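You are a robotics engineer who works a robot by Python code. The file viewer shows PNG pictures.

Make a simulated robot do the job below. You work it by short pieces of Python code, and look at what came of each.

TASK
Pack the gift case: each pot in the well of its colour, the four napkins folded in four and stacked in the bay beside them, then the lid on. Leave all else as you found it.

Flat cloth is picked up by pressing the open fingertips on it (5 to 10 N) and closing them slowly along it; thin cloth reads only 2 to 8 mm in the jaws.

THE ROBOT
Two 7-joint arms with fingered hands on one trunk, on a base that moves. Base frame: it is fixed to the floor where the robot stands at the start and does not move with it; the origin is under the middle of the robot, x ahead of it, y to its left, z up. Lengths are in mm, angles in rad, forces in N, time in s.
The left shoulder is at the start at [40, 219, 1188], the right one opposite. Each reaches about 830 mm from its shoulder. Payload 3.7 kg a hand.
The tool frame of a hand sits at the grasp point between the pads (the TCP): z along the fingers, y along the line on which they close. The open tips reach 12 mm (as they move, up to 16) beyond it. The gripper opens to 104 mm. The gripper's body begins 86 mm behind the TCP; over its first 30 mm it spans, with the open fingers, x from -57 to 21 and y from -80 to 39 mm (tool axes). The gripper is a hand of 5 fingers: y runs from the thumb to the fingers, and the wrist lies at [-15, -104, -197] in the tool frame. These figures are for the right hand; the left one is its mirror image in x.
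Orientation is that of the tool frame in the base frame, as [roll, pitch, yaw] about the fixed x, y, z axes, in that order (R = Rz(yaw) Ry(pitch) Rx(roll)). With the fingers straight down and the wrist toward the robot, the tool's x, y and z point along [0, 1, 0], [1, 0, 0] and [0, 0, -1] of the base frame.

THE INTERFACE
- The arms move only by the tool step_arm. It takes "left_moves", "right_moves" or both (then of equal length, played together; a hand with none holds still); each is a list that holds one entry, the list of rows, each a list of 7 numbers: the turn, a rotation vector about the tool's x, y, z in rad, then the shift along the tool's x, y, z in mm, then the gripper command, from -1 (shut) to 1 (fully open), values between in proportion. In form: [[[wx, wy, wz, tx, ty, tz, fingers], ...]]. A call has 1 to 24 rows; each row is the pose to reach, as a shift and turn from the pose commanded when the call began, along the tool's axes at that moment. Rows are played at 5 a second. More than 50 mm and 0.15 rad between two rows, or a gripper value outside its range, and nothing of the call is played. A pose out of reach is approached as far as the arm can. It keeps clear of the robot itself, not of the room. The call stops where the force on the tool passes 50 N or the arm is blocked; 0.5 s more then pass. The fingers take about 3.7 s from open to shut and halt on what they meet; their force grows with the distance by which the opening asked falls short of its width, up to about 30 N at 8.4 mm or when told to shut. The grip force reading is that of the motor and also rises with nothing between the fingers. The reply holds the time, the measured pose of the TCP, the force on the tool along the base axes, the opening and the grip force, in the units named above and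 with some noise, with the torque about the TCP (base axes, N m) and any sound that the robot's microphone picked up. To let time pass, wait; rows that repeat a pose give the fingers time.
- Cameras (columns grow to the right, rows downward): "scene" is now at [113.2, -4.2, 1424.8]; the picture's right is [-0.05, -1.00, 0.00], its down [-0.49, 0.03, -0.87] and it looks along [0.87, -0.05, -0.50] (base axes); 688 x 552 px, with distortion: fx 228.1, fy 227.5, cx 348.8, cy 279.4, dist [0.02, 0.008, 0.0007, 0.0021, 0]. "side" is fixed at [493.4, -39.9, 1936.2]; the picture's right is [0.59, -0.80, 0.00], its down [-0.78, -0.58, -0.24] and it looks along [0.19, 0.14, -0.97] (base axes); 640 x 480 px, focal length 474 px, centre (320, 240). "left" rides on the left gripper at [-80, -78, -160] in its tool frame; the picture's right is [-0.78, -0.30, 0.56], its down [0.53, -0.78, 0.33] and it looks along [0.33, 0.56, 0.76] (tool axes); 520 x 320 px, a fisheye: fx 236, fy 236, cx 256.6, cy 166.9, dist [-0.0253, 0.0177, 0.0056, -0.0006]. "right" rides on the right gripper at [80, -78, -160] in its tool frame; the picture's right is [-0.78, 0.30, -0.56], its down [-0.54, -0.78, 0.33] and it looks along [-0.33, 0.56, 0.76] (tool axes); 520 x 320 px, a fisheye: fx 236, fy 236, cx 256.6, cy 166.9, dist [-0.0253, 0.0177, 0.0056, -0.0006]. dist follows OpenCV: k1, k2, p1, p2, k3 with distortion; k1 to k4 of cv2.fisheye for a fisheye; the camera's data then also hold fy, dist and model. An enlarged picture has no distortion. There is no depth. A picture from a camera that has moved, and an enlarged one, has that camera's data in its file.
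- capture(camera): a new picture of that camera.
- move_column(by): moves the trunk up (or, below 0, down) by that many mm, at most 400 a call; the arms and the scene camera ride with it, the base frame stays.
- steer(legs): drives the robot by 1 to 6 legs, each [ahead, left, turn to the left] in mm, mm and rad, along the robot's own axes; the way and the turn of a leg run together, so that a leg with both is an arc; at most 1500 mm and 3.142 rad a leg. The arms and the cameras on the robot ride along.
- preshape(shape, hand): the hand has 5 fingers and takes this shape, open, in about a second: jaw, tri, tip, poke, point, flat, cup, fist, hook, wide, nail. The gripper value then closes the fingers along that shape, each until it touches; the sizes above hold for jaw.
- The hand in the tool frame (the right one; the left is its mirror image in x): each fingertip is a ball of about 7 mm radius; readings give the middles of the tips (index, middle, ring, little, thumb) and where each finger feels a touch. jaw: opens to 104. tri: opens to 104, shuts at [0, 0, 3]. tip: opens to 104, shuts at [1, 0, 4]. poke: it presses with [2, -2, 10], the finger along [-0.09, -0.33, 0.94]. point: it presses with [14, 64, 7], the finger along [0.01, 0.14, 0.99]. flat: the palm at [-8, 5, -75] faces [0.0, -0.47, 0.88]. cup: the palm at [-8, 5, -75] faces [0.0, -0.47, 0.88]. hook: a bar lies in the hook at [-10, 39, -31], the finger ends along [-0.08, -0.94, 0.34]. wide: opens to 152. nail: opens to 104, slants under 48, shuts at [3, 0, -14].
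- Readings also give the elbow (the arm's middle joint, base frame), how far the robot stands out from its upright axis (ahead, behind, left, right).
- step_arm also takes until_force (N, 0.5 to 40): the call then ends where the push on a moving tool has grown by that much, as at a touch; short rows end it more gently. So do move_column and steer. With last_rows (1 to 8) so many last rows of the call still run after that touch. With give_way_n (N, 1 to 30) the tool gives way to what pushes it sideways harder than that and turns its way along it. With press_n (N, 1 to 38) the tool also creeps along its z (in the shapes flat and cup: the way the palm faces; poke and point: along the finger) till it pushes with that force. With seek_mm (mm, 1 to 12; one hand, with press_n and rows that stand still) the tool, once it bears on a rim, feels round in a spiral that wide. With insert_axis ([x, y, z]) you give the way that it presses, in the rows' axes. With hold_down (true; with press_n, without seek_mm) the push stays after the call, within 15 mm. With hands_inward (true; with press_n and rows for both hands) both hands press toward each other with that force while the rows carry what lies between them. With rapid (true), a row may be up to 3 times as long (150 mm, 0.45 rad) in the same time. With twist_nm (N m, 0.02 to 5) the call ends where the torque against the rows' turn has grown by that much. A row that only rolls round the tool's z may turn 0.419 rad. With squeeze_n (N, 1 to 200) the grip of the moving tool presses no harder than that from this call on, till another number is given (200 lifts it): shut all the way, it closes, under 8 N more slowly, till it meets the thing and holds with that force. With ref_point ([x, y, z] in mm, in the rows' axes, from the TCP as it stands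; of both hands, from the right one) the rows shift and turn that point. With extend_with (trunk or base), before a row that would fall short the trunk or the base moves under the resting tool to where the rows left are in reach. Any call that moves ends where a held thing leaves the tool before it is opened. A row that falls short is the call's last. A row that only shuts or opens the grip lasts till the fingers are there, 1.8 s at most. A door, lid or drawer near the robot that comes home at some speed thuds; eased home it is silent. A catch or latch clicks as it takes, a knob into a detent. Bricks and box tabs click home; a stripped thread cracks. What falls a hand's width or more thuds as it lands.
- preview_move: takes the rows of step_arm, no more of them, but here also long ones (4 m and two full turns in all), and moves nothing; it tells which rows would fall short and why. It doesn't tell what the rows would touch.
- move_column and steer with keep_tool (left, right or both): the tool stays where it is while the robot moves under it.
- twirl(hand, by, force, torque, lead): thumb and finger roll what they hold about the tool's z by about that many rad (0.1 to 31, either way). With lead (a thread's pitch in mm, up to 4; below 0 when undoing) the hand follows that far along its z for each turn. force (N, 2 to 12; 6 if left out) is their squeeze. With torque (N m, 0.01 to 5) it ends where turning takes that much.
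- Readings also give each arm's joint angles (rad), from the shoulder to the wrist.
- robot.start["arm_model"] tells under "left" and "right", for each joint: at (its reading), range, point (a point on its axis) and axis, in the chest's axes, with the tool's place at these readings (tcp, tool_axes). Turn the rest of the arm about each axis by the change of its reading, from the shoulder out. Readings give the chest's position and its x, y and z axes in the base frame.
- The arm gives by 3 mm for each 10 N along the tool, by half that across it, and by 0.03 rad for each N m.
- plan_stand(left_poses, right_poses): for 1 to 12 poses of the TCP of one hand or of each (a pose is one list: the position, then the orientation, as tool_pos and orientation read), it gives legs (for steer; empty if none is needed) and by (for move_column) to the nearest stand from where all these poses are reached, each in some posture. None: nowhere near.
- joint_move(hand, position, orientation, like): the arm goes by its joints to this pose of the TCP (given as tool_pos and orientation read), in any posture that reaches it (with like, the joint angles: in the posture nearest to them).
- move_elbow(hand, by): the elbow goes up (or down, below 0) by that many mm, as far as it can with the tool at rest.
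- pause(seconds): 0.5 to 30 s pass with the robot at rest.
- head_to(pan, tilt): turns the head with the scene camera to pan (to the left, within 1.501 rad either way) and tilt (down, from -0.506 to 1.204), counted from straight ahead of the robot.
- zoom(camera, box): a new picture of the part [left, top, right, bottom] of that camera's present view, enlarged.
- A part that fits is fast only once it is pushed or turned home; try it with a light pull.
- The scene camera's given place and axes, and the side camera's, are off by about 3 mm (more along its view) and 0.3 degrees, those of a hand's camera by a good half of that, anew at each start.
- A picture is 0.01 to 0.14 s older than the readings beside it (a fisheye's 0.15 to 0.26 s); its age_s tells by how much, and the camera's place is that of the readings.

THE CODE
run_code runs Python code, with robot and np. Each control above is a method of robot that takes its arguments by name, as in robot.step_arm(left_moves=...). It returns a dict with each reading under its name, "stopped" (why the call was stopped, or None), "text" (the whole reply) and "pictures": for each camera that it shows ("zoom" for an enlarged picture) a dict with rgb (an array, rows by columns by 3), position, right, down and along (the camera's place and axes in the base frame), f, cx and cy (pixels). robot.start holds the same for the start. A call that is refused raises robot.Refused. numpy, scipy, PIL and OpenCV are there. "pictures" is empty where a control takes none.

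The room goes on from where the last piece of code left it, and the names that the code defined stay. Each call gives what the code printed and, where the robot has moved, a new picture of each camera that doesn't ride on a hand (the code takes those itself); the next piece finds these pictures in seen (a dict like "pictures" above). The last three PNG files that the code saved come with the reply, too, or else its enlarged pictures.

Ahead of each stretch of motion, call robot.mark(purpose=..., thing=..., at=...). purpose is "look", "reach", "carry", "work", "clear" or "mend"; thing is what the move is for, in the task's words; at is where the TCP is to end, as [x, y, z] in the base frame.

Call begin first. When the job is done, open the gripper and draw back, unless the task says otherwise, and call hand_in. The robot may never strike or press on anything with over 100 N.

Request:
begin()

```text
The code runs in /workdir/runs/start0.
time_s: 0.0
left_tool_pos: [423.2, 220.7, 1248.8]
left_orientation: [3.135, 0.002, 1.578]
left_ft_force: [0.0, 0.0, 0.0]
left_wrist_torque: [0.0, 0.0, 0.0]
left_width: 103.5
left_grasp_force: 0.0
left_shape: jaw
left_fingertips: [[-5.5, 58.1, 2.5], [10.7, 59.3, 4.1], [27.4, 60.5, -0.4], [43.3, 56.9, -18.9], [-0.1, -58.7, 1.4]]
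left_joint angles: [-0.188, 2.367, 0.74, 1.944, 1.965, -1.168, 0.88]
left_elbow: [98.8, 431.0, 1417.0]
right_tool_pos: [522.0, -156.6, 1246.1]
right_orientation: [-3.14, 0.003, 1.562]
right_ft_force: [0.0, 0.0, 0.0]
right_wrist_torque: [0.0, 0.0, 0.0]
right_width: 103.5
right_grasp_force: 0.1
right_shape: jaw
right_fingertips: [[5.7, 58.2, 3.6], [-11.5, 59.7, 4.0], [-27.4, 60.2, -0.8], [-43.2, 56.7, -18.7], [0.1, -59.4, 2.4]]
right_joint angles: [1.874, 0.593, -1.133, 1.585, 1.279, -1.812, 0.899]
right_elbow: [297.7, -381.7, 1277.8]
trunk travel left (down, up): [-425.0, 46.0]
robot x, y, heading: [-1.4, -1.4, 0.001]
stands out: [600.0, 330.0, 510.0, 460.0]
chest position: [2.3, 0.6, 1187.4]
chest axes: [[1.0, 0.0, -0.0019], [0.0, 1.0, -0.0003], [0.0019, 0.0003, 1.0]]
head pan, tilt: [-0.052, 0.517]
at 0 s; pictures: scene, side
```

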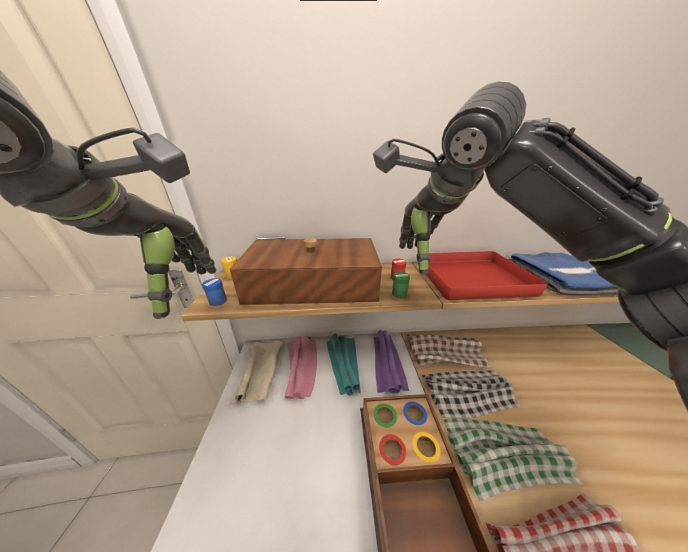

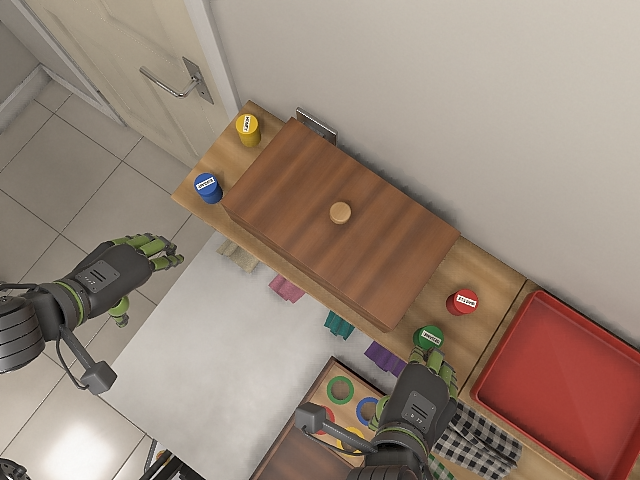

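```python
print(robot.start.keys())
for k,v in robot.start.items():
    if k not in ('pictures','text'): print(k, v)
for c,p in robot.start['pictures'].items():
    print(c, {k:v for k,v in p.items() if k!='rgb'})
z=robot.zoom(camera='scene', box=[180,220,460,420])
z=robot.zoom(camera='scene', box=[340,320,660,552])
z=robot.zoom(camera='scene', box=[400,210,688,420])
```

```text
dict_keys(['stopped', 'text', 'time_s', 'left_tool_pos', 'left_orientation', 'left_ft_force', 'left_wrist_torque', 'left_width', 'left_grasp_force', 'left_shape', 'left_fingertips', 'left_joint angles', 'left_elbow', 'right_tool_pos', 'right_orientation', 'right_ft_force', 'right_wrist_torque', 'right_width', 'right_grasp_force', 'right_shape', 'right_fingertips', 'right_joint angles', 'right_elbow', 'trunk travel left (down, up)', 'robot x, y, heading', 'stands out', 'chest position', 'chest axes', 'head pan, tilt', 'pictures', 'arm_model'])
stopped None
time_s 0.0
left_tool_pos [423.2, 220.7, 1248.8]
left_orientation [3.135, 0.002, 1.578]
left_ft_force [0.0, 0.0, 0.0]
left_wrist_torque [0.0, 0.0, 0.0]
left_width 103.5
left_grasp_force 0.0
left_shape jaw
left_fingertips [[-5.5, 58.1, 2.5], [10.7, 59.3, 4.1], [27.4, 60.5, -0.4], [43.3, 56.9, -18.9], [-0.1, -58.7, 1.4]]
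left_joint angles [-0.188, 2.367, 0.74, 1.944, 1.965, -1.168, 0.88]
left_elbow [98.8, 431.0, 1417.0]
right_tool_pos [522.0, -156.6, 1246.1]
right_orientation [-3.14, 0.003, 1.562]
right_ft_force [0.0, 0.0, 0.0]
right_wrist_torque [0.0, 0.0, 0.0]
right_width 103.5
right_grasp_force 0.1
right_shape jaw
right_fingertips [[5.7, 58.2, 3.6], [-11.5, 59.7, 4.0], [-27.4, 60.2, -0.8], [-43.2, 56.7, -18.7], [0.1, -59.4, 2.4]]
right_joint angles [1.874, 0.593, -1.133, 1.585, 1.279, -1.812, 0.899]
right_elbow [297.7, -381.7, 1277.8]
trunk travel left (down, up) [-425.0, 46.0]
robot x, y, heading [-1.4, -1.4, 0.001]
stands out [600.0, 330.0, 510.0, 460.0]
chest position [2.3, 0.6, 1187.4]
chest axes [[1.0, 0.0, -0.0019], [0.0, 1.0, -0.0003], [0.0019, 0.0003, 1.0]]
head pan, tilt [-0.052, 0.517]
arm_model {'left': {'at': [-0.1878, 2.36649, 0.74002, 1.94482, 1.96559, -1.16763, 0.88017], 'range': [[-1.15192, 2.96706], [-0.40143, 2.56563], [-2.56563, 2.56563], [0.03491, 2.51327], [-2.86234, 2.86234], [-2.00713, 2.00713], [-3.00197, 3.00197]], 'point': [[37.8, 150.2, 0.7], [37.8, 218.7, 0.7], [50.3, 285.3, 67.6], [95.9, 431.0, 230.0], [170.7, 374.5, 250.0], [311.7, 234.3, 259.5], [345.3, 234.5, 216.0]], 'axis': [[0.0, -1.0, -0.0003], [0.9828, 0.0001, -0.1848], [-0.1321, -0.6995, -0.7023], [0.5672, 0.5277, -0.6323], [-0.7085, 0.7041, -0.0478], [-0.6058, -0.6415, -0.4705], [-0.6109, -0.0037, 0.7917]], 'slides': [False, False, False, False, False, False, False], 'tcp': [418.5, 219.9, 63.5], 'tool_axes': [[-0.007, 1.0, -0.0007], [0.9999, 0.007, 0.0114], [0.0114, -0.0006, -0.9999]]}, 'right': {'at': [1.87501, 0.59411, -1.13359, 1.58528, 1.27933, -1.81235, 0.89832], 'range': [[-1.15192, 2.96706], [-0.40143, 2.56563], [-2.56563, 2.56563], [0.03491, 2.51327], [-2.86234, 2.86234], [-2.00713, 2.00713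], [-3.00197, 3.00197]], 'point': [[37.8, -151.0, 0.6], [37.8, -219.5, 0.6], [113.0, -272.8, 24.3], [295.5, -382.1, 90.9], [343.7, -322.0, 147.8], [412.3, -171.0, 257.9], [445.5, -171.4, 214.1]], 'axis': [[0.0, -1.0, -0.0003], [0.3013, 0.0003, -0.9535], [0.7902, -0.5598, 0.2495], [-0.4989, -0.3512, 0.7923], [0.3444, 0.7586, 0.5531], [0.6184, -0.6266, 0.4743], [0.6035, -0.0081, -0.7974]], 'slides': [False, False, False, False, False, False, False], 'tcp': [517.3, -157.6, 60.9], 'tool_axes': [[0.0087, 1.0, -0.0035], [1.0, -0.0087, 0.0021], [0.0021, -0.0036, -1.0]]}}
scene {'position': array([ 113.2,   -4.2, 1424.8]), 'right': array([-5.200e-02, -9.986e-01,  4.000e-04]), 'down': array([-0.4948,  0.0254, -0.8686]), 'along': array([ 0.8674, -0.0454, -0.4955]), 'f': 228.1, 'cx': 348.8, 'cy': 279.4, 'fy': 227.5, 'dist': array([0.02  , 0.008 , 0.0007, 0.0021, 0.    ]), 'model': 'radial', 'age_s': 0.119}
right {'position': array([ 445.5,  -75.5, 1406. ]), 'right': array([ 0.2912, -0.7763,  0.5591]), 'down': array([-0.7824, -0.5296, -0.3278]), 'along': array([ 0.5505, -0.342 , -0.7615]), 'f': 236.0, 'cx': 256.6, 'cy': 166.9, 'fy': 236.0, 'dist': array([-0.0253,  0.0177,  0.0056, -0.0006]), 'model': 'fisheye', 'age_s': 0.23}
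left {'position': array([ 345.5,  140.3, 1408.5]), 'right': array([-0.287 , -0.7789, -0.5576]), 'down': array([-0.7786,  0.5287, -0.3379]), 'along': array([ 0.558 ,  0.3372, -0.7582]), 'f': 236.0, 'cx': 256.6, 'cy': 166.9, 'fy': 236.0, 'dist': array([-0.0253,  0.0177,  0.0056, -0.0006]), 'model': 'fisheye', 'age_s': 0.219}
side {'position': array([ 493.4,  -39.9, 1936.2]), 'right': array([ 0.594 , -0.8045,  0.    ]), 'down': array([-0.7813, -0.5769, -0.2382]), 'along': array([ 0.1917,  0.1415, -0.9712]), 'f': 473.6, 'cx': 320.0, 'cy': 240.0, 'age_s': 0.109}
at 0 s; pictures: 002_zoom.png, 003_zoom.png, 004_zoom.png
```

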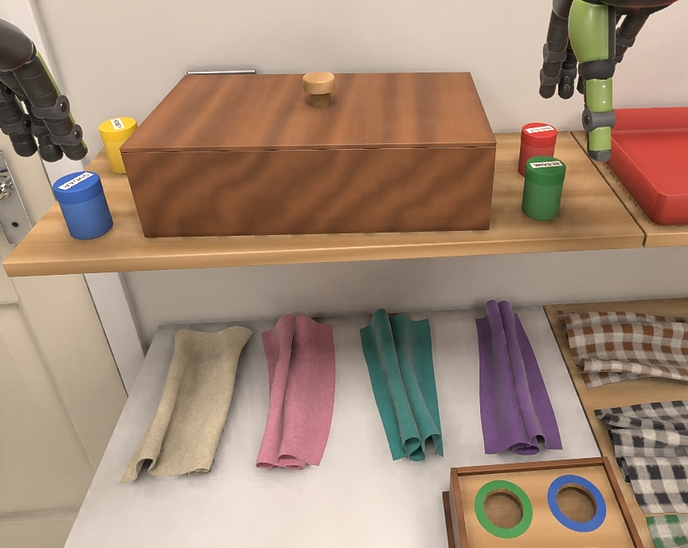

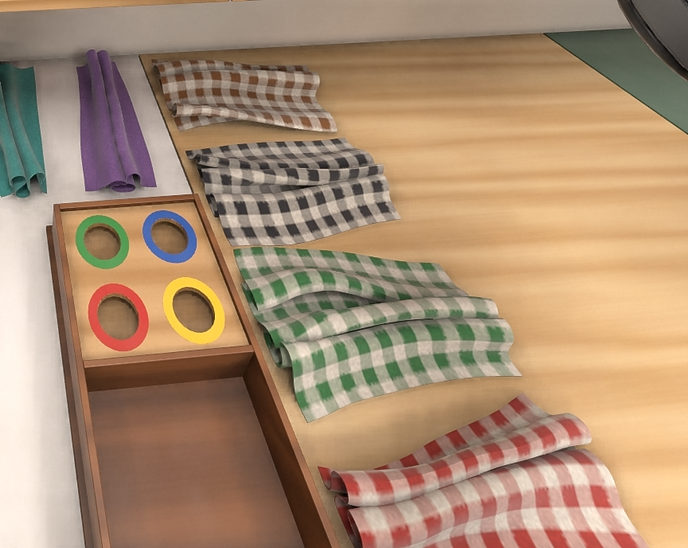

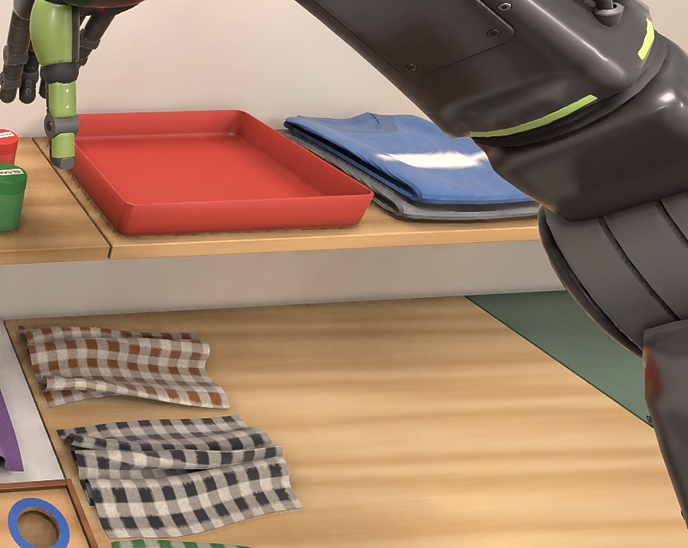

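```python
from PIL import Image
import cv2
def save(p,name,scale=1):
    im=Image.fromarray(p['rgb'].astype(np.uint8))
    if scale!=1: im=im.resize((int(im.width*scale),int(im.height*scale)),Image.LANCZOS)
    im.save(name)
r=robot.capture(camera='left'); print(r.keys()); save(r['pictures']['left'],'l.png',2)
r=robot.capture(camera='right'); save(r['pictures']['right'],'r.png',2)
z=robot.zoom(camera='side', box=[200,220,520,480]); save(z['pictures']['zoom'],'z.png')
print({k:v for k,v in z['pictures']['zoom'].items() if k!='rgb'})
```

```text
dict_keys(['stopped', 'text', 'taken', 'pictures'])
{'position': array([ 493.4,  -39.9, 1936.2]), 'right': array([ 0.594 , -0.8045,  0.    ]), 'down': array([-0.7813, -0.5769, -0.2382]), 'along': array([ 0.1917,  0.1415, -0.9712]), 'f': 874.3, 'cx': 246.2, 'cy': 36.9, 'age_s': 0.109}
at 0 s; pictures: l.png, r.png, z.png
```

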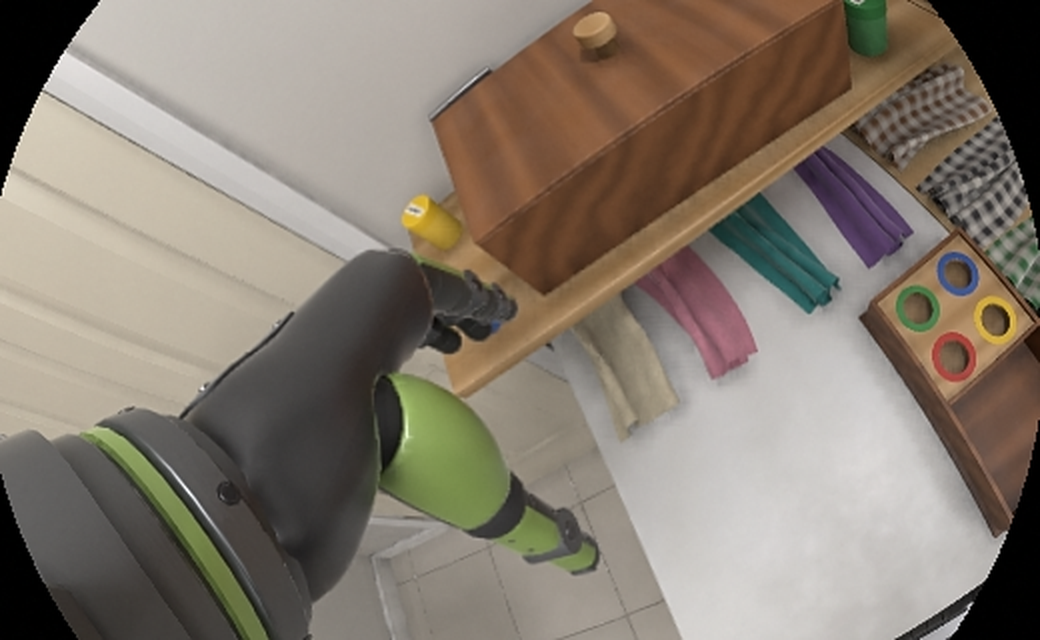

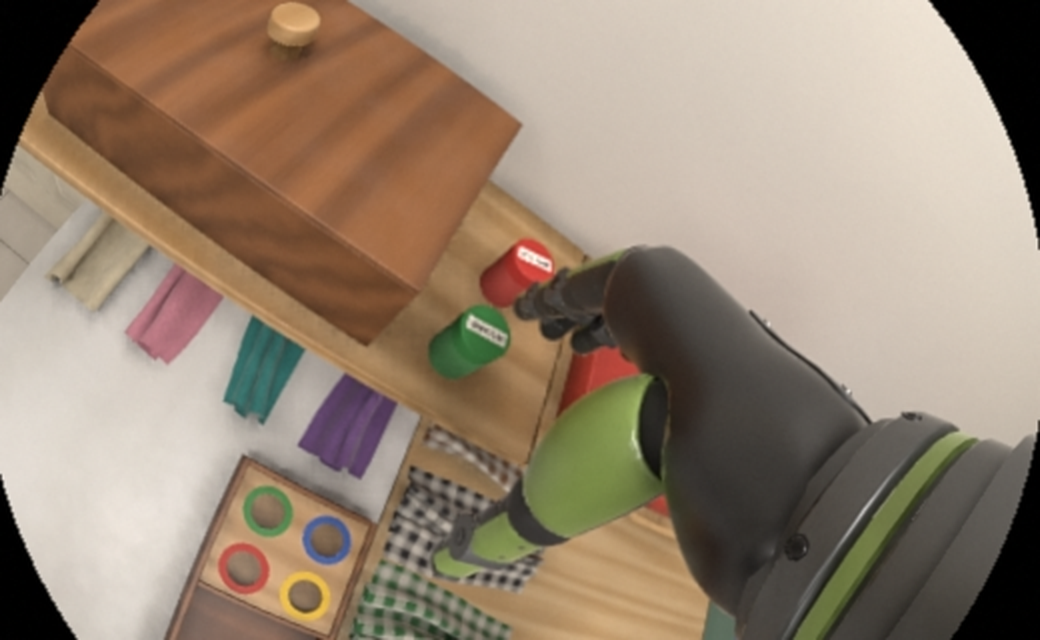

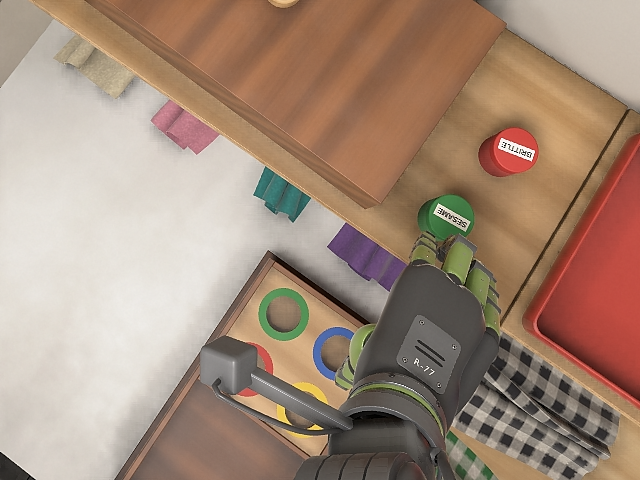

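```python
S0=robot.start['pictures']
Z0={}
for nm,cam,box in [('sc_shelfL','scene',[180,225,300,320]),('sc_shelfR','scene',[340,225,460,320]),('sc_nap','scene',[220,320,420,420]),('sd_L','side',[160,90,360,240]),('sd_R','side',[360,220,560,370]),('sd_case','side',[240,330,440,480])]:
    Z0[nm]=robot.zoom(camera=cam,box=box)['pictures']['zoom']
L0=robot.capture(camera='left')['pictures']['left']; R0=robot.capture(camera='right')['pictures']['right']
robot.mark(purpose='look',thing='gift case and napkins',at=[522,-157,1246])
r=robot.head_to(pan=0.0,tilt=0.95)
print(r['text'])
```

```text
time_s: 1.3
left_tool_pos: [422.9, 220.7, 1248.6]
left_orientation: [3.135, 0.002, 1.578]
left_ft_force: [-0.1, -0.1, 0.0]
left_wrist_torque: [0.0, 0.0, 0.01]
left_width: 103.5
left_grasp_force: 0.0
left_shape: jaw
left_fingertips: [[-5.5, 58.1, 2.5], [10.7, 59.3, 4.1], [27.4, 60.5, -0.4], [43.3, 56.9, -18.9], [-0.1, -58.7, 1.4]]
left_joint angles: [-0.187, 2.367, 0.74, 1.946, 1.967, -1.168, 0.88]
left_elbow: [99.0, 432.1, 1417.1]
right_tool_pos: [521.7, -156.7, 1245.9]
right_orientation: [-3.138, 0.005, 1.562]
right_ft_force: [0.2, 0.2, 0.0]
right_wrist_torque: [-0.02, 0.03, -0.01]
right_width: 103.5
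right_grasp_force: 0.1
right_shape: jaw
right_fingertips: [[5.7, 58.2, 3.6], [-11.5, 59.7, 4.0], [-27.4, 60.2, -0.8], [-43.2, 56.7, -18.7], [0.1, -59.4, 2.4]]
right_joint angles: [1.874, 0.593, -1.133, 1.587, 1.279, -1.813, 0.899]
right_elbow: [297.7, -381.7, 1277.8]
trunk travel left (down, up): [-425.0, 46.0]
robot x, y, heading: [-1.4, -1.4, 0.001]
stands out: [600.0, 330.0, 510.0, 460.0]
chest position: [2.3, 0.6, 1187.4]
chest axes: [[1.0, 0.0, -0.0019], [0.0, 1.0, -0.0003], [0.0019, 0.0003, 1.0]]
head pan, tilt: [0.002, 0.948]
at 1 s; pictures: scene, side, 011_zoom.png, 012_zoom.png, 013_zoom.png
```

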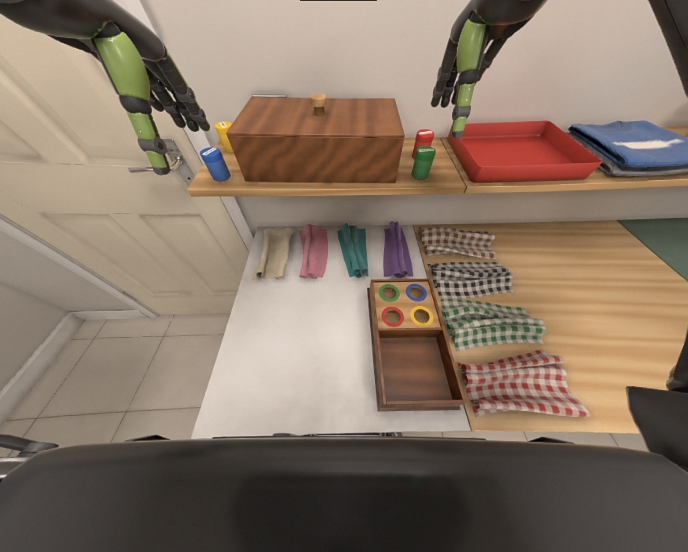

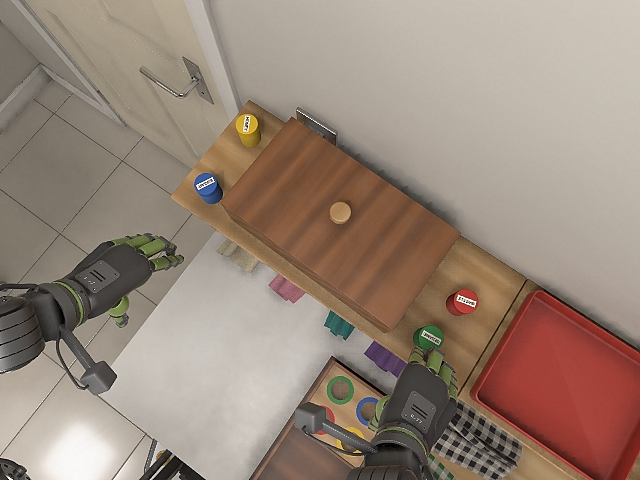

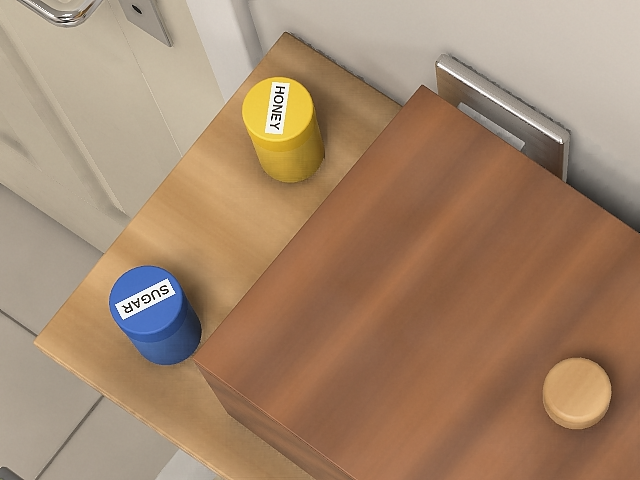

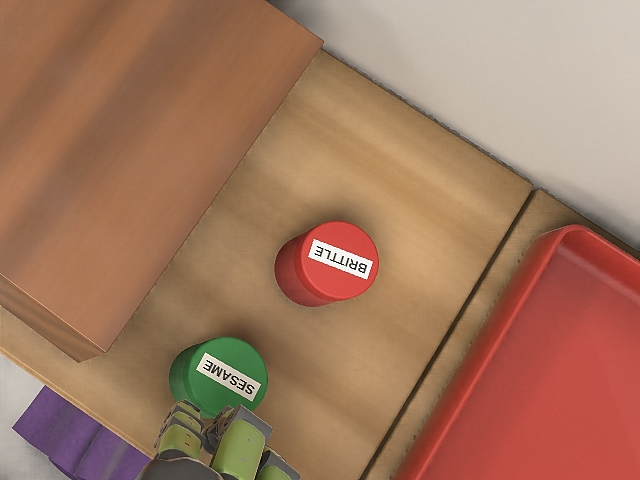

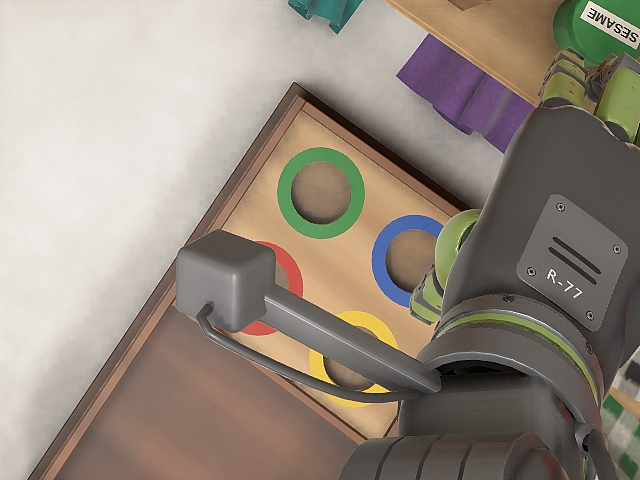

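```python
from scipy.spatial.transform import Rotation as Rot
np.set_printoptions(precision=1,suppress=True,linewidth=160)
def ray(p,u,v):
    f=p['f']; fy=p.get('fy',f); m=p.get('model',None)
    if m is None:
        x=(u-p['cx'])/f; y=(v-p['cy'])/fy
    else:
        K=np.array([[f,0,p['cx']],[0,fy,p['cy']],[0,0,1.]])
        pt=np.array([[[u,v]]],float)
        if m=='fisheye':
            xd=(u-p['cx'])/f; yd=(v-p['cy'])/fy; td=np.hypot(xd,yd); k=p['dist']; t=td
            for i in range(30):
                t=td/(1+k[0]*t**2+k[1]*t**4+k[2]*t**6+k[3]*t**8)
            s=np.sin(t)/td if td>1e-9 else 1
            d=xd*s*p['right']+yd*s*p['down']+np.cos(t)*p['along']
            return np.array(p['position'],float),d/np.linalg.norm(d)
        x,y=cv2.undistortPointsIter(pt,K,np.array(p['dist'],float),None,None,(3,100,1e-9))[0,0]
    d=x*p['right']+y*p['down']+p['along']
    return np.array(p['position'],float),d/np.linalg.norm(d)
def onz(p,u,v,z):
    o,d=ray(p,u,v); return o+d*(z-o[2])/d[2]
def tri(*obs):
    A=np.zeros((3,3));b=np.zeros(3);rs=[]
    for p,u,v in obs:
        o,d=ray(p,u,v); M=np.eye(3)-np.outer(d,d); A+=M;b+=M@o; rs.append((o,M))
    X=np.linalg.solve(A,b)
    return X,np.array([np.linalg.norm(M@(X-o)) for o,M in rs])
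def proj(p,X):
    X=np.atleast_2d(np.array(X,float))-p['position']
    x=X@p['right'];y=X@p['down'];z=X@p['along']
    f=p['f']; fy=p.get('fy',f); m=p.get('model',None)
    if m=='fisheye':
        r=np.hypot(x,y); t=np.arctan2(r,z); k=p['dist']
        td=t*(1+k[0]*t**2+k[1]*t**4+k[2]*t**6+k[3]*t**8); a=x/r*td;b=y/r*td
    else:
        a=x/z;b=y/z
        if m:
            k1,k2,p1,p2,k3=p['dist']; r2=a*a+b*b; g=1+k1*r2+k2*r2**2+k3*r2**3
            a,b=a*g+2*p1*a*b+p2*(r2+2*a*a), b*g+p1*(r2+2*b*b)+2*p2*a*b
    return np.stack([a*f+p['cx'],b*fy+p['cy']],1)
def zoom(cam,box,name=None):
    p=robot.zoom(camera=cam,box=[int(b) for b in box])['pictures']['zoom']
    if name: save(p,name)
    return p
S1=seen['scene']
Z1={}
Z1['case']=zoom('scene',[330,270,510,414],'a.png')
Z1['nap']=zoom('scene',[245,190,425,334],'b.png')
Z1['chk']=zoom('scene',[380,210,660,434],'c.png')
print({k:v for k,v in Z1['case'].items() if k!='rgb'})
```

```text
{'position': array([  95.4,    0.6, 1388.9]), 'right': array([ 0., -1.,  0.]), 'down': array([-0.8, -0. , -0.6]), 'along': array([ 0.6,  0. , -0.8]), 'f': 872.7, 'cx': 76.4, 'cy': 36.0, 'age_s': 0.114}
at 1 s; pictures: a.png, b.png, c.png
```

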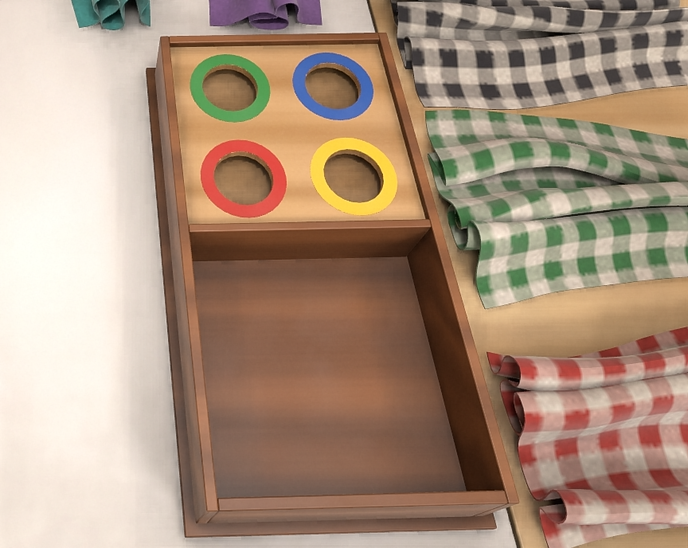

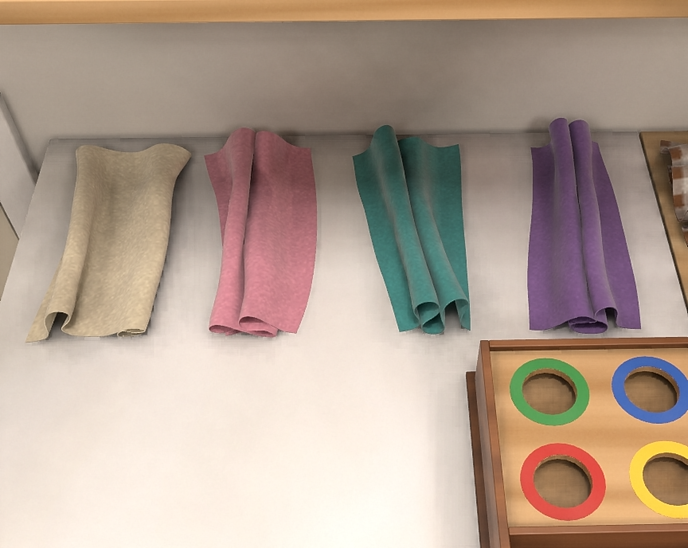

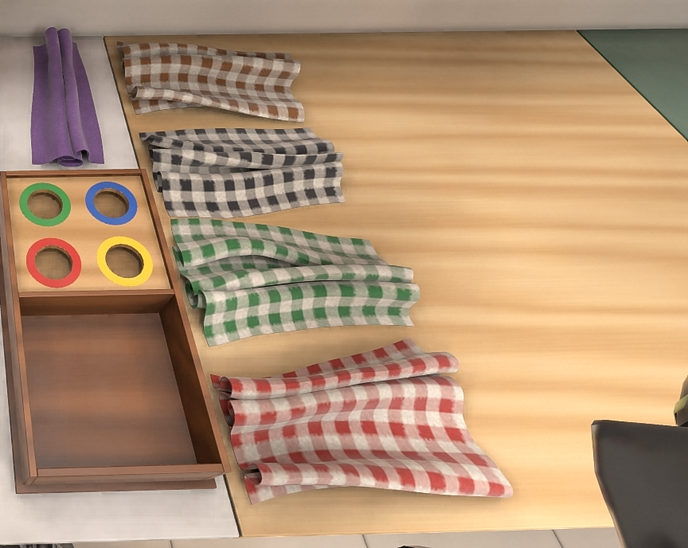

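```python
np.set_printoptions(precision=1,suppress=True,linewidth=160)
sd=Z0['sd_case']; c=Z1['case']
print('green ring',tri((sd,321,192),(c,230,87)))
print('case corner top',tri((sd,296,82),(c,161,37)))
n=Z1['nap']
print('purple corner',tri((sd,397,75),(n,529,330)))
SD=S0['side']
print('table corner NL',tri((SD,100,391),(S1,191,439)))
for nm in ['sc_shelfL','sc_shelfR']: save(Z0[nm],nm+'.png')
Z1['sd_nap']=zoom('side',[200,220,400,370],'sdn.png')
```

```text
green ring (array([ 461. , -120.5,  808.8]), array([1., 1.]))
case corner top (array([511.2, -65.4, 806.5]), array([2.9, 2.9]))
purple corner (array([ 562.6, -120.9,  751. ]), array([1.5, 1.5]))
table corner NL (array([113. , 340.4, 762.8]), array([10.4, 10.4]))
at 1 s; pictures: sc_shelfL.png, sc_shelfR.png, sdn.png
```

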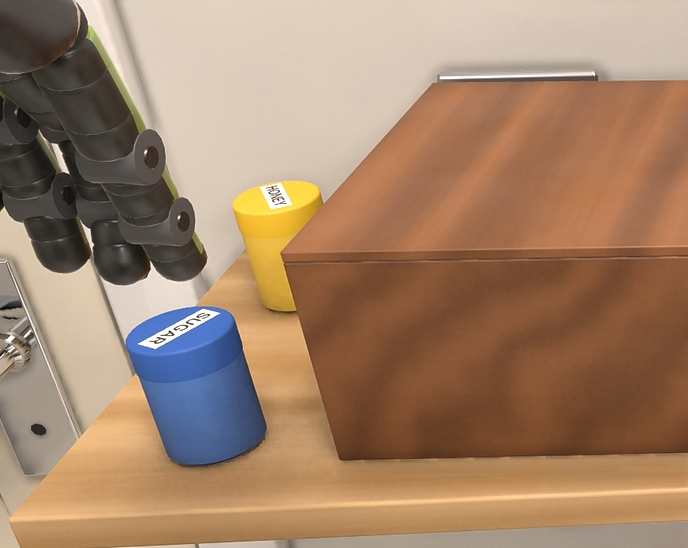

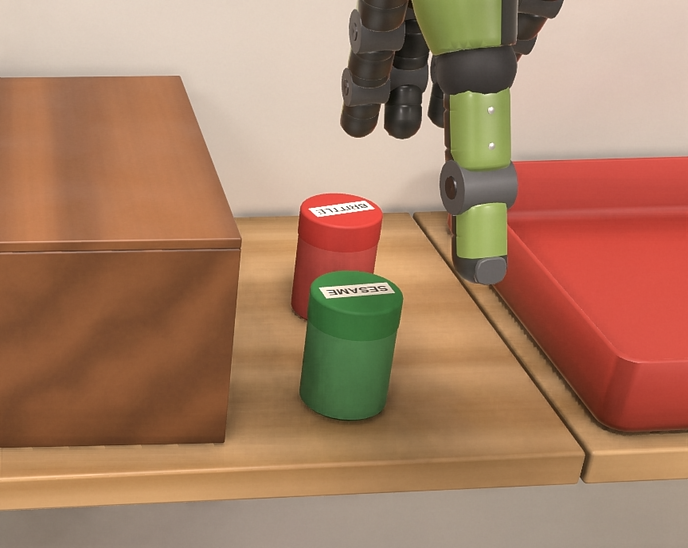

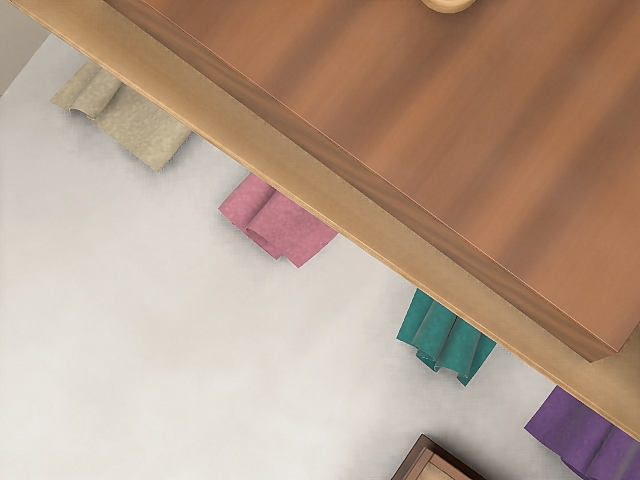

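```python
sL=Z0['sc_shelfL']; sR=Z0['sc_shelfR']; dL=Z0['sd_L']; dR=Z0['sd_R']; sn=Z1['sd_nap']
print('blue top',tri((sL,181,328),(dL,145,299)))
print('yellow top',tri((sL,277,196),(dL,279,108)))
print('red top',tri((sR,341,210),(dR,339,260)))
print('green top',tri((sR,357,290),(dR,227,376)))
print('shelf FL top',tri((sL,10,518),(dL,34,343)))
print('lid top FL',tri((sL,282,254),(dL,193,358)))
print('lid top BL',tri((sL,434,83),(dL,421,85)))
print('lid bot FL',tri((sL,339,459),(dL,229,414)))
print('lid top FR',tri((sR,241,239),(dR,105,353)))
print('lid top BR',tri((sR,180,76),(dR,324,41)))
print('lid bot FR',tri((sR,225,442),(dR,81,362)))
print('shelf BR', tri((sR,412,213),(dR,532,186)))
print('beige L',tri((n,26,342),(sn,51,100)),'beige R',tri((n,146,332),(sn,158,171)))
print('pink R',tri((n,297,333),(sn,298,267)))
print('teal L',tri((n,400,331),(sn,397,338)),'teal R',tri((n,470,330),(sn,465,386)))
zt=750
for nm,pts in dict(beige=[(26,342),(146,332),(77,147),(190,152)],pink=[(209,330),(297,333),(204,155),(311,149)],teal=[(400,331),(470,330),(353,156),(459,145)],purple=[(529,330),(640,328),(532,148),(598,143)],table=[(52,139),(640,132)]).items():
    print(nm,[onz(n,u,v,zt) for u,v in pts])
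k=Z1['chk']
for nm,pts in dict(brown=[(118,42),(300,62),(304,121),(133,114)],black=[(139,133),(310,128),(342,201),(170,217)],green=[(171,219),(368,239),(413,325),(209,346)],red=[(408,339),(513,496),(250,503)],table=[(240,537),(612,527),(104,37),(577,30)]).items():
    print(nm,[onz(k,u,v,zt) for u,v in pts])
print('table',[onz(S1,u,v,zt) for u,v in [(191,439),(470,431)]], onz(SD,100,391,zt))
print('case base',[onz(c,u,v,755) for u,v in [(146,68),(185,537),(496,528)]])
for z in (810,815): print('case top',z,[onz(c,u,v,z) for u,v in [(160,37),(386,33),(518,503),(208,511)]])
```

```text
blue top (array([ 611.9,  302.5, 1142.5]), array([1.3, 1.3]))
yellow top (array([ 747.1,  315.6, 1142.4]), array([1.6, 1.6]))
red top (array([ 711.1, -183.3, 1139.6]), array([0.5, 0.5]))
green top (array([ 626.1, -169.2, 1140.1]), array([0., 0.]))
shelf FL top (array([ 559.9,  363.3, 1084.4]), array([1.9, 1.9]))
lid top FL (array([ 595.3,  243.4, 1184.7]), array([1.3, 1.3]))
lid top BL (array([ 789.9,  241.3, 1186.6]), array([0.7, 0.7]))
lid bot FL (array([ 594.6,  243.2, 1084.4]), array([2.1, 2.1]))
lid top FR (array([ 592.7, -107.7, 1183.9]), array([0.5, 0.5]))
lid top BR (array([ 789.2, -109.3, 1184.5]), array([0.3, 0.3]))
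lid bot FR (array([ 594.3, -108.6, 1080.9]), array([0.9, 0.9]))
shelf BR (array([ 827.9, -261.1, 1080.8]), array([0.7, 0.7]))
beige L (array([544.2, 329.9, 757.5]), array([2.2, 2.2])) beige R (array([550. , 223.1, 764.6]), array([1.2, 1.2]))
pink R (array([556.2,  90.4, 754.9]), array([0.9, 0.9]))
teal L (array([558.1,  -3.2, 755.4]), array([1.4, 1.4])) teal R (array([560. , -66.5, 754.6]), array([1.3, 1.3]))
beige [array([549.3, 336.2, 750. ]), array([560.6, 229.6, 750. ]), array([806.8, 345.7, 750. ]), array([799.2, 223. , 750. ])]
pink [array([563. , 172.5, 750. ]), array([559.8,  92. , 750. ]), array([794.6, 207.4, 750. ]), array([804.2,  93.6, 750. ])]
teal [array([562.2,  -1.8, 750. ]), array([563.4, -65.7, 750. ]), array([793.3,  48.2, 750. ]), array([810.8, -65.6, 750. ])]
purple [array([ 563.5, -119.6,  750. ]), array([ 566. , -221.3,  750. ]), array([ 806.2, -143.9,  750. ]), array([ 814.2, -216. ,  750. ])]
table [array([819.4, 375.5, 750. ]), array([ 831.9, -264.2,  750. ])]
brown [array([ 817.5, -285.9,  750. ]), array([ 770.4, -572.9,  750. ]), array([ 644.6, -533.1,  750. ]), array([ 658. , -280.4,  750. ])]
black [array([ 621. , -282.1,  750. ]), array([ 631. , -536.9,  750. ]), array([ 503.2, -532.1,  750. ]), array([ 477.8, -294.7,  750. ])]
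green [array([ 474.7, -295.3,  750. ]), array([ 445.4, -541.9,  750. ]), array([ 331.7, -545. ,  750. ]), array([ 306.6, -299.9,  750. ])]
red [array([ 315.1, -531.3,  750. ]), array([ 157.9, -560.2,  750. ]), array([ 151.5, -298.2,  750. ])]
table [array([ 123.4, -279.9,  750. ]), array([ 132.1, -640.3,  750. ]), array([ 829.9, -264.5,  750. ]), array([  849.1, -1073.4,   750. ])]
table [array([107.7, 357.7, 750. ]), array([ 123.1, -277.7,  750. ])] [115.8 335.4 750. ]
case base [array([514.4, -59.5, 755. ]), array([158.8, -68.3, 755. ]), array([ 164.1, -266.6,  755. ])]
case top 810 [array([508.3, -67.1, 810. ]), array([ 512.7, -252.1,  810. ]), array([ 171.1, -260. ,  810. ]), array([166.6, -76.8, 810. ])]
case top 815 [array([504.8, -66.5, 815. ]), array([ 509.1, -249.9,  815. ]), array([ 170.4, -257.7,  815. ]), array([166. , -76.1, 815. ])]
at 1 s; pictures: none, as the robot has not moved
```

```python
def dia(p,a,b,z): return np.linalg.norm(onz(p,*a,z)-onz(p,*b,z))
print('blue',dia(dL,(110,303),(181,296),1141),'yellow',dia(dL,(243,110),(314,106),1141),'red',dia(dR,(300,258),(379,262),1141),'green',dia(dR,(187,376),(268,376),1141))
print('well',dia(sd,(290,192),(351,192),808),'ring',dia(sd,(277,192),(365,192),808))
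Z1['wells']=zoom('scene',[365,272,445,336],'a.png')
Z1['knob']=zoom('side',[300,182,380,242],'b.png')
Z1['knob2']=zoom('scene',[280,80,360,144],'c.png')
w=Z1['wells']
from scipy import ndimage as ndi
def ringfit(p,z,cols=('g','b','r','y'),minA=200):
    im=p['rgb'].astype(np.uint8); hsv=cv2.cvtColor(im,cv2.COLOR_RGB2HSV).astype(int); H,Sa,V=hsv[...,0],hsv[...,1],hsv[...,2]
    M=dict(g=(H>50)&(H<80)&(Sa>80),b=(H>100)&(H<125)&(Sa>90),r=((H<5)|(H>174))&(Sa>130)&(V>150),y=(H>21)&(H<32)&(Sa>150)&(V>170))
    out={}
    for k in cols:
        m=ndi.binary_opening(M[k]); lab,nl=ndi.label(m)
        best=None
        for i in range(1,nl+1):
            mm=lab==i
            if mm.sum()<minA: continue
            fl=ndi.binary_fill_holes(mm)
            if fl.sum()>1.3*mm.sum() and (best is None or mm.sum()>best[0].sum()): best=(mm,fl)
        if best is None: continue
        res=[]
        for reg in (best[1],best[1]&~best[0]):
            cs,_=cv2.findContours(reg.astype(np.uint8),cv2.RETR_EXTERNAL,cv2.CHAIN_APPROX_NONE); cc=max(cs,key=len)[:,0,:]
            P=np.array([onz(p,u,v,z)[:2] for u,v in cc])
            A=np.c_[2*P,np.ones(len(P))]; s=np.linalg.lstsq(A,(P**2).sum(1),rcond=None)[0]
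            res.append(np.array([s[0],s[1],2*np.sqrt(s[2]+s[0]**2+s[1]**2)]))
        out[k]=res
    return out
print(ringfit(w,808)); print(ringfit(sd,808))
```

```text
blue 39.49594379962668 yellow 40.805899862487486 red 41.27238451133136 green 41.66228451983235
well 43.39099794540785 ring 62.596849495014645
{'g': [array([ 461.5, -119.5,   61.7]), array([ 461.6, -119.4,   43.6])], 'b': [array([ 463.4, -200.6,   61.9]), array([ 463.4, -200.5,   43.4])], 'r': [array([ 383.3, -121.5,   62. ]), array([ 383.4, -121.5,   43.4])], 'y': [array([ 385.3, -202.6,   62. ]), array([ 385.3, -202.6,   43.4])]}
{'g': [array([ 460.3, -121.4,   60.6]), array([ 460.2, -121.3,   43.3])]}
at 1 s; pictures: a.png, b.png, c.png
```

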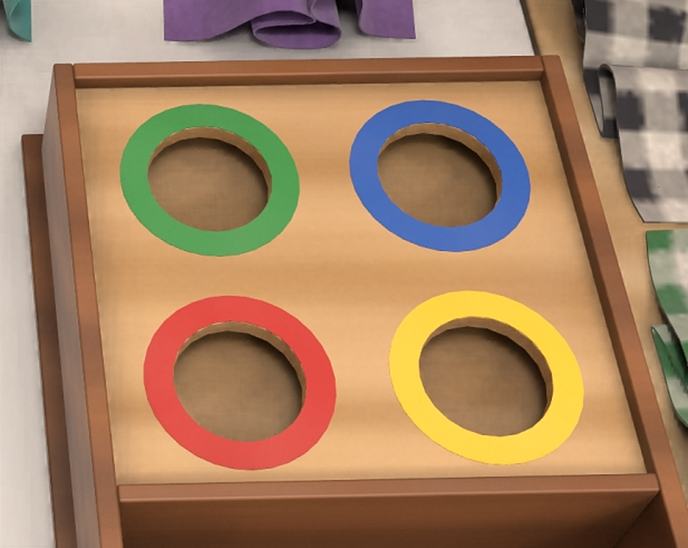

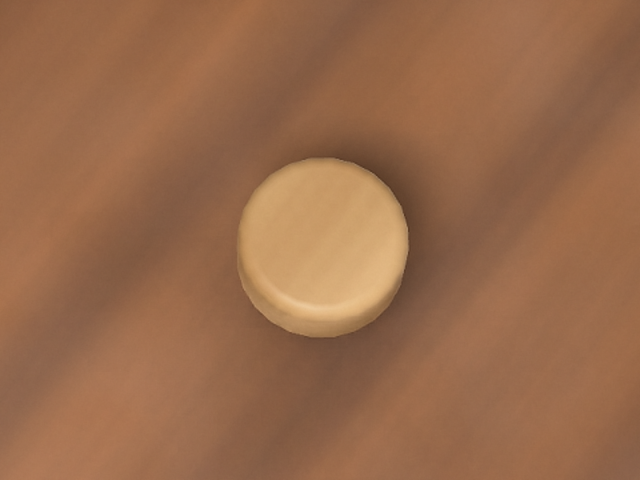

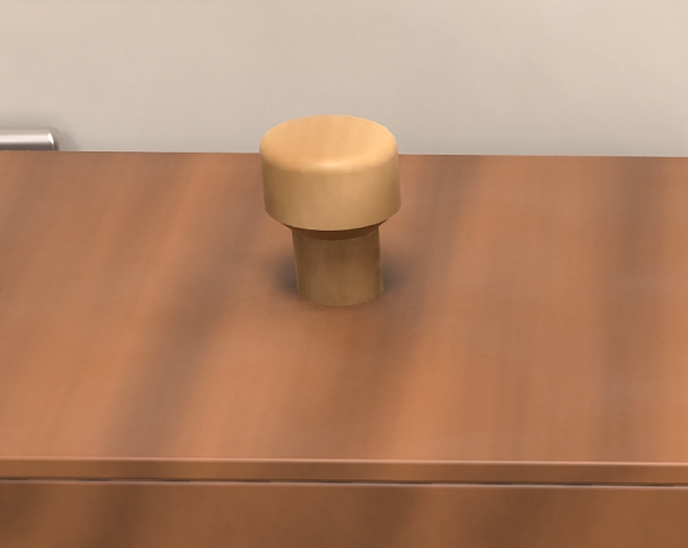

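```python
from scipy.spatial.transform import Slerp
from scipy.interpolate import interp1d
RD=np.array([[0,1,0],[1,0,0],[0,0,-1.]]).T
def ori(yaw=0,tilt=0,roll=0):
    # yaw about base z (deg); tilt: fingertips lean ahead (away from wrist); roll: fingertips lean to tool +x
    return Rot.from_euler('z',yaw,degrees=True).as_matrix()@Rot.from_euler('y',-tilt,degrees=True).as_matrix()@Rot.from_euler('x',roll,degrees=True).as_matrix()@RD
ST={'r':r}; G={'left':104.,'right':104.}
def upd(r):
    if 'left_tool_pos' in r: ST['r']=r
    return r
def pose(h):
    r=ST['r']; return np.array(r[h+'_tool_pos'],float),Rot.from_euler('xyz',r[h+'_orientation']).as_matrix()
def show(hs=('left','right')):
    r=ST['r']
    print('t',r['time_s'],'stopped',r['stopped'],{k:v for k,v in r.items() if 'sound' in k or 'heard' in k})
    for h in hs:
        p,R=pose(h); yaw=np.degrees(np.arctan2(R[1,1],R[0,1]))
        print(' ',h,p,'yaw %.1f'%yaw,'z-axis',np.round(R[:,2],3).tolist(),'F',r[h+'_ft_force'],'w',r[h+'_width'],'gf',r[h+'_grasp_force'],'elb',r[h+'_elbow'],{k:v for k,v in r.items() if k.startswith(h) and 'touch' in k})
def dense(h,wps,blend=25,start=None):
    p0,R0_=pose(h) if start is None else start[:2]
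    g0=G[h] if start is None else start[2]
    P=[p0];Rs=[R0_];W=[g0]
    for w in wps:
        w=list(w)+[None]*(3-len(w))
        P.append(np.array(w[0],float) if w[0] is not None else P[-1]); Rs.append(w[1] if w[1] is not None else Rs[-1]); W.append(w[2] if w[2] is not None else W[-1])
    P=np.array(P); RR=Rot.from_matrix(np.array(Rs)); W=np.array(W,float)
    seg=[max(np.linalg.norm(P[i+1]-P[i]),(RR[i].inv()*RR[i+1]).magnitude()*300,1e-3) for i in range(len(P)-1)]
    s=np.r_[0,np.cumsum(seg)]; L=s[-1]
    N=max(int(L),20)+1; ss=np.linspace(0,L,N)
    X=np.c_[interp1d(s,P,axis=0)(ss),interp1d(s,W)(ss)]
    Q=Slerp(s,RR)(ss).as_quat()
    for i in range(1,len(Q)):
        if Q[i]@Q[i-1]<0: Q[i]*=-1
    X=np.c_[X,Q]
    k=int(min(blend,min(seg[0],seg[-1])*0.9)*N/L) if len(seg)>1 else 0
    if k>1:
        Xp=np.r_[2*X[0]-X[k:0:-1],X,2*X[-1]-X[-2:-k-2:-1]]
        ker=np.bartlett(2*k+1); ker/=ker.sum()
        X=np.stack([np.convolve(Xp[:,j],ker,'valid') for j in range(8)],1)
    return L,X
def ease(n):
    v=np.ones(n)
    if n>=4: v[0]=0.5; v[-1]=0.35; v[-2]=0.75
    if n>=8: v[0]=0.35; v[1]=0.75
    return np.cumsum(v)/v.sum()
def sample(X,u):
    Y=interp1d(np.linspace(0,1,len(X)),X,axis=0)(np.clip(u,0,1))
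    return [(y[:3],Rot.from_quat(y[4:]).as_matrix(),y[3]) for y in Y]
def torows(h,poses,base=None):
    p0,R0_=pose(h) if base is None else base
    return [[float(x) for x in np.r_[Rot.from_matrix(R0_.T@R).as_rotvec(),R0_.T@(p-p0),np.clip(w/52.-1,-1,1)]] for p,R,w in poses]
def plan(left=None,right=None,v=40,blend=25,hold=0,n=None):
    D={h:dense(h,w,blend) for h,w in (('left',left),('right',right)) if w}
    L=max(d[0] for d in D.values())
    if n is None:
        n=1
        while np.diff(np.r_[0,ease(n)]).max()*L>v: n+=1
    u=np.r_[ease(n),np.ones(hold)]
    return {h:sample(d[1],u) for h,d in D.items()}
def preview(PL):
    n=len(next(iter(PL.values()))); idx=np.unique(np.linspace(0,n-1,min(n,24)).round().astype(int))
    rr=robot.preview_move(**{h+'_moves':[torows(h,[p[i] for i in idx])] for h,p in PL.items()})
    return rr['text']
def play(PL,quiet=False,**kw):
    n=len(next(iter(PL.values()))); nc=-(-n//24); cuts=np.linspace(0,n,nc+1).round().astype(int)
    for a,b in zip(cuts[:-1],cuts[1:]):
        r=upd(robot.step_arm(**{h+'_moves':[torows(h,p[a:b])] for h,p in PL.items()},**kw))
        for h,p in PL.items(): G[h]=p[b-1][2]
        if r['stopped']: break
    if not quiet:
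        show(tuple(PL.keys()))
        extra=[l for l in r['text'].split('\n') if not any(l.startswith(k) for k in ('time_s','left_','right_','trunk travel','robot x','stands out','chest','head pan'))]
        if extra: print('  >>',extra)
    return r
def go(left=None,right=None,v=40,blend=25,hold=0,n=None,quiet=False,**kw):
    return play(plan(left,right,v,blend,hold,n),quiet,**kw)
def cap(cam,name=None,scale=2):
    p=robot.capture(camera=cam)['pictures'][cam]
    if name: save(p,name,scale)
    return p
POT=dict(b=np.array([611.9,302.5]),y=np.array([747.1,315.6]),r=np.array([711.1,-183.3]),g=np.array([626.1,-169.2]))
WELL=dict(g=np.array([461.0,-120.3]),b=np.array([462.9,-201.4]),r=np.array([382.9,-122.4]),y=np.array([384.8,-203.5]))
robot.mark(purpose='reach',thing='pots',at=[626,-169,1125])
upd(robot.preshape(shape='tri',hand='right')); r=upd(robot.preshape(shape='tri',hand='left'))
print(r['left_fingertips'],r['right_fingertips']); show()
print(preview(plan(left=[([612,302,1190],ori(0),68),([612,302,1125],),([612,302,1190],),([747,316,1190],),([747,316,1125],)],right=[([626,-169,1190],ori(0),68),([626,-169,1125],),([626,-169,1190],),([711,-183,1190],),([711,-183,1125],)])))
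print(preview(plan(left=[([480,200,1100],ori(-20),68),([463,-201,900],ori(-45)),([463,-201,830],),([385,-203,830],)])))
```

```text
[[-8.5, 57.6, 3.6], [9.2, 58.3, 4.1], [25.1, -8.4, -50.4], [36.5, -9.0, -56.1], [-0.1, -58.7, 1.4]] [[8.4, 58.1, 3.3], [-9.1, 59.4, 4.2], [-24.7, -7.5, -55.1], [-36.6, -7.4, -61.8], [-0.2, -60.5, 1.6]]
t 3.1 stopped None {}
  left [ 422.8  220.7 1248.6] yaw 0.4 z-axis [0.007, -0.002, -1.0] F [-0.1, 0.1, 0.0] w 102.1 gf 0.1 elb [98.1, 431.9, 1417.0] {}
  right [ 521.6 -156.6 1245.9] yaw -0.5 z-axis [-0.004, -0.005, -1.0] F [-0.1, 0.0, 0.0] w 102.1 gf 0.1 elb [297.7, -381.7, 1277.8] {}
left hand would fall short: row 12, 13, 14, 15, 16 (row 12: joint 1, 2 at its end (1 is at the shoulder); short by 20.0 mm and 0.0 rad; no clear posture reaches the last pose from here; it does with the base 100.0 mm ahead and 0.0 to the left; it does with the tool turned by [0.367, -0.367, 0.0] rad about the base axes; with extend_with the robot looks for a place from which the rows are in reach)
left fingertips at the last pose, as now bent (base frame): [[804.0, 308.0, 1124.0], [805.0, 325.0, 1123.0], [738.0, 341.0, 1177.0], [737.0, 353.0, 1183.0], [687.0, 316.0, 1125.0]]
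right fingertips at the last pose, as now bent (base frame): [[768.0, -175.0, 1124.0], [769.0, -192.0, 1123.0], [703.0, -208.0, 1182.0], [702.0, -219.0, 1189.0], [650.0, -183.0, 1125.0]]
left hand would fall short: row 10, 11, 12, 13, 14, 15, 16, 17, 18, 19, 20, 21 (row 10: joint 1, 2 at its end (1 is at the shoulder); short by 23.0 mm and 0.017 rad; another posture of the arm reaches the last pose; with extend_with the robot looks for a place from which the rows are in reach)
left fingertips at the last pose, as now bent (base frame): [[420.0, -250.0, 828.0], [433.0, -238.0, 827.0], [397.0, -180.0, 881.0], [405.0, -170.0, 887.0], [343.0, -161.0, 829.0]]
at 3 s; pictures: scene, side
```

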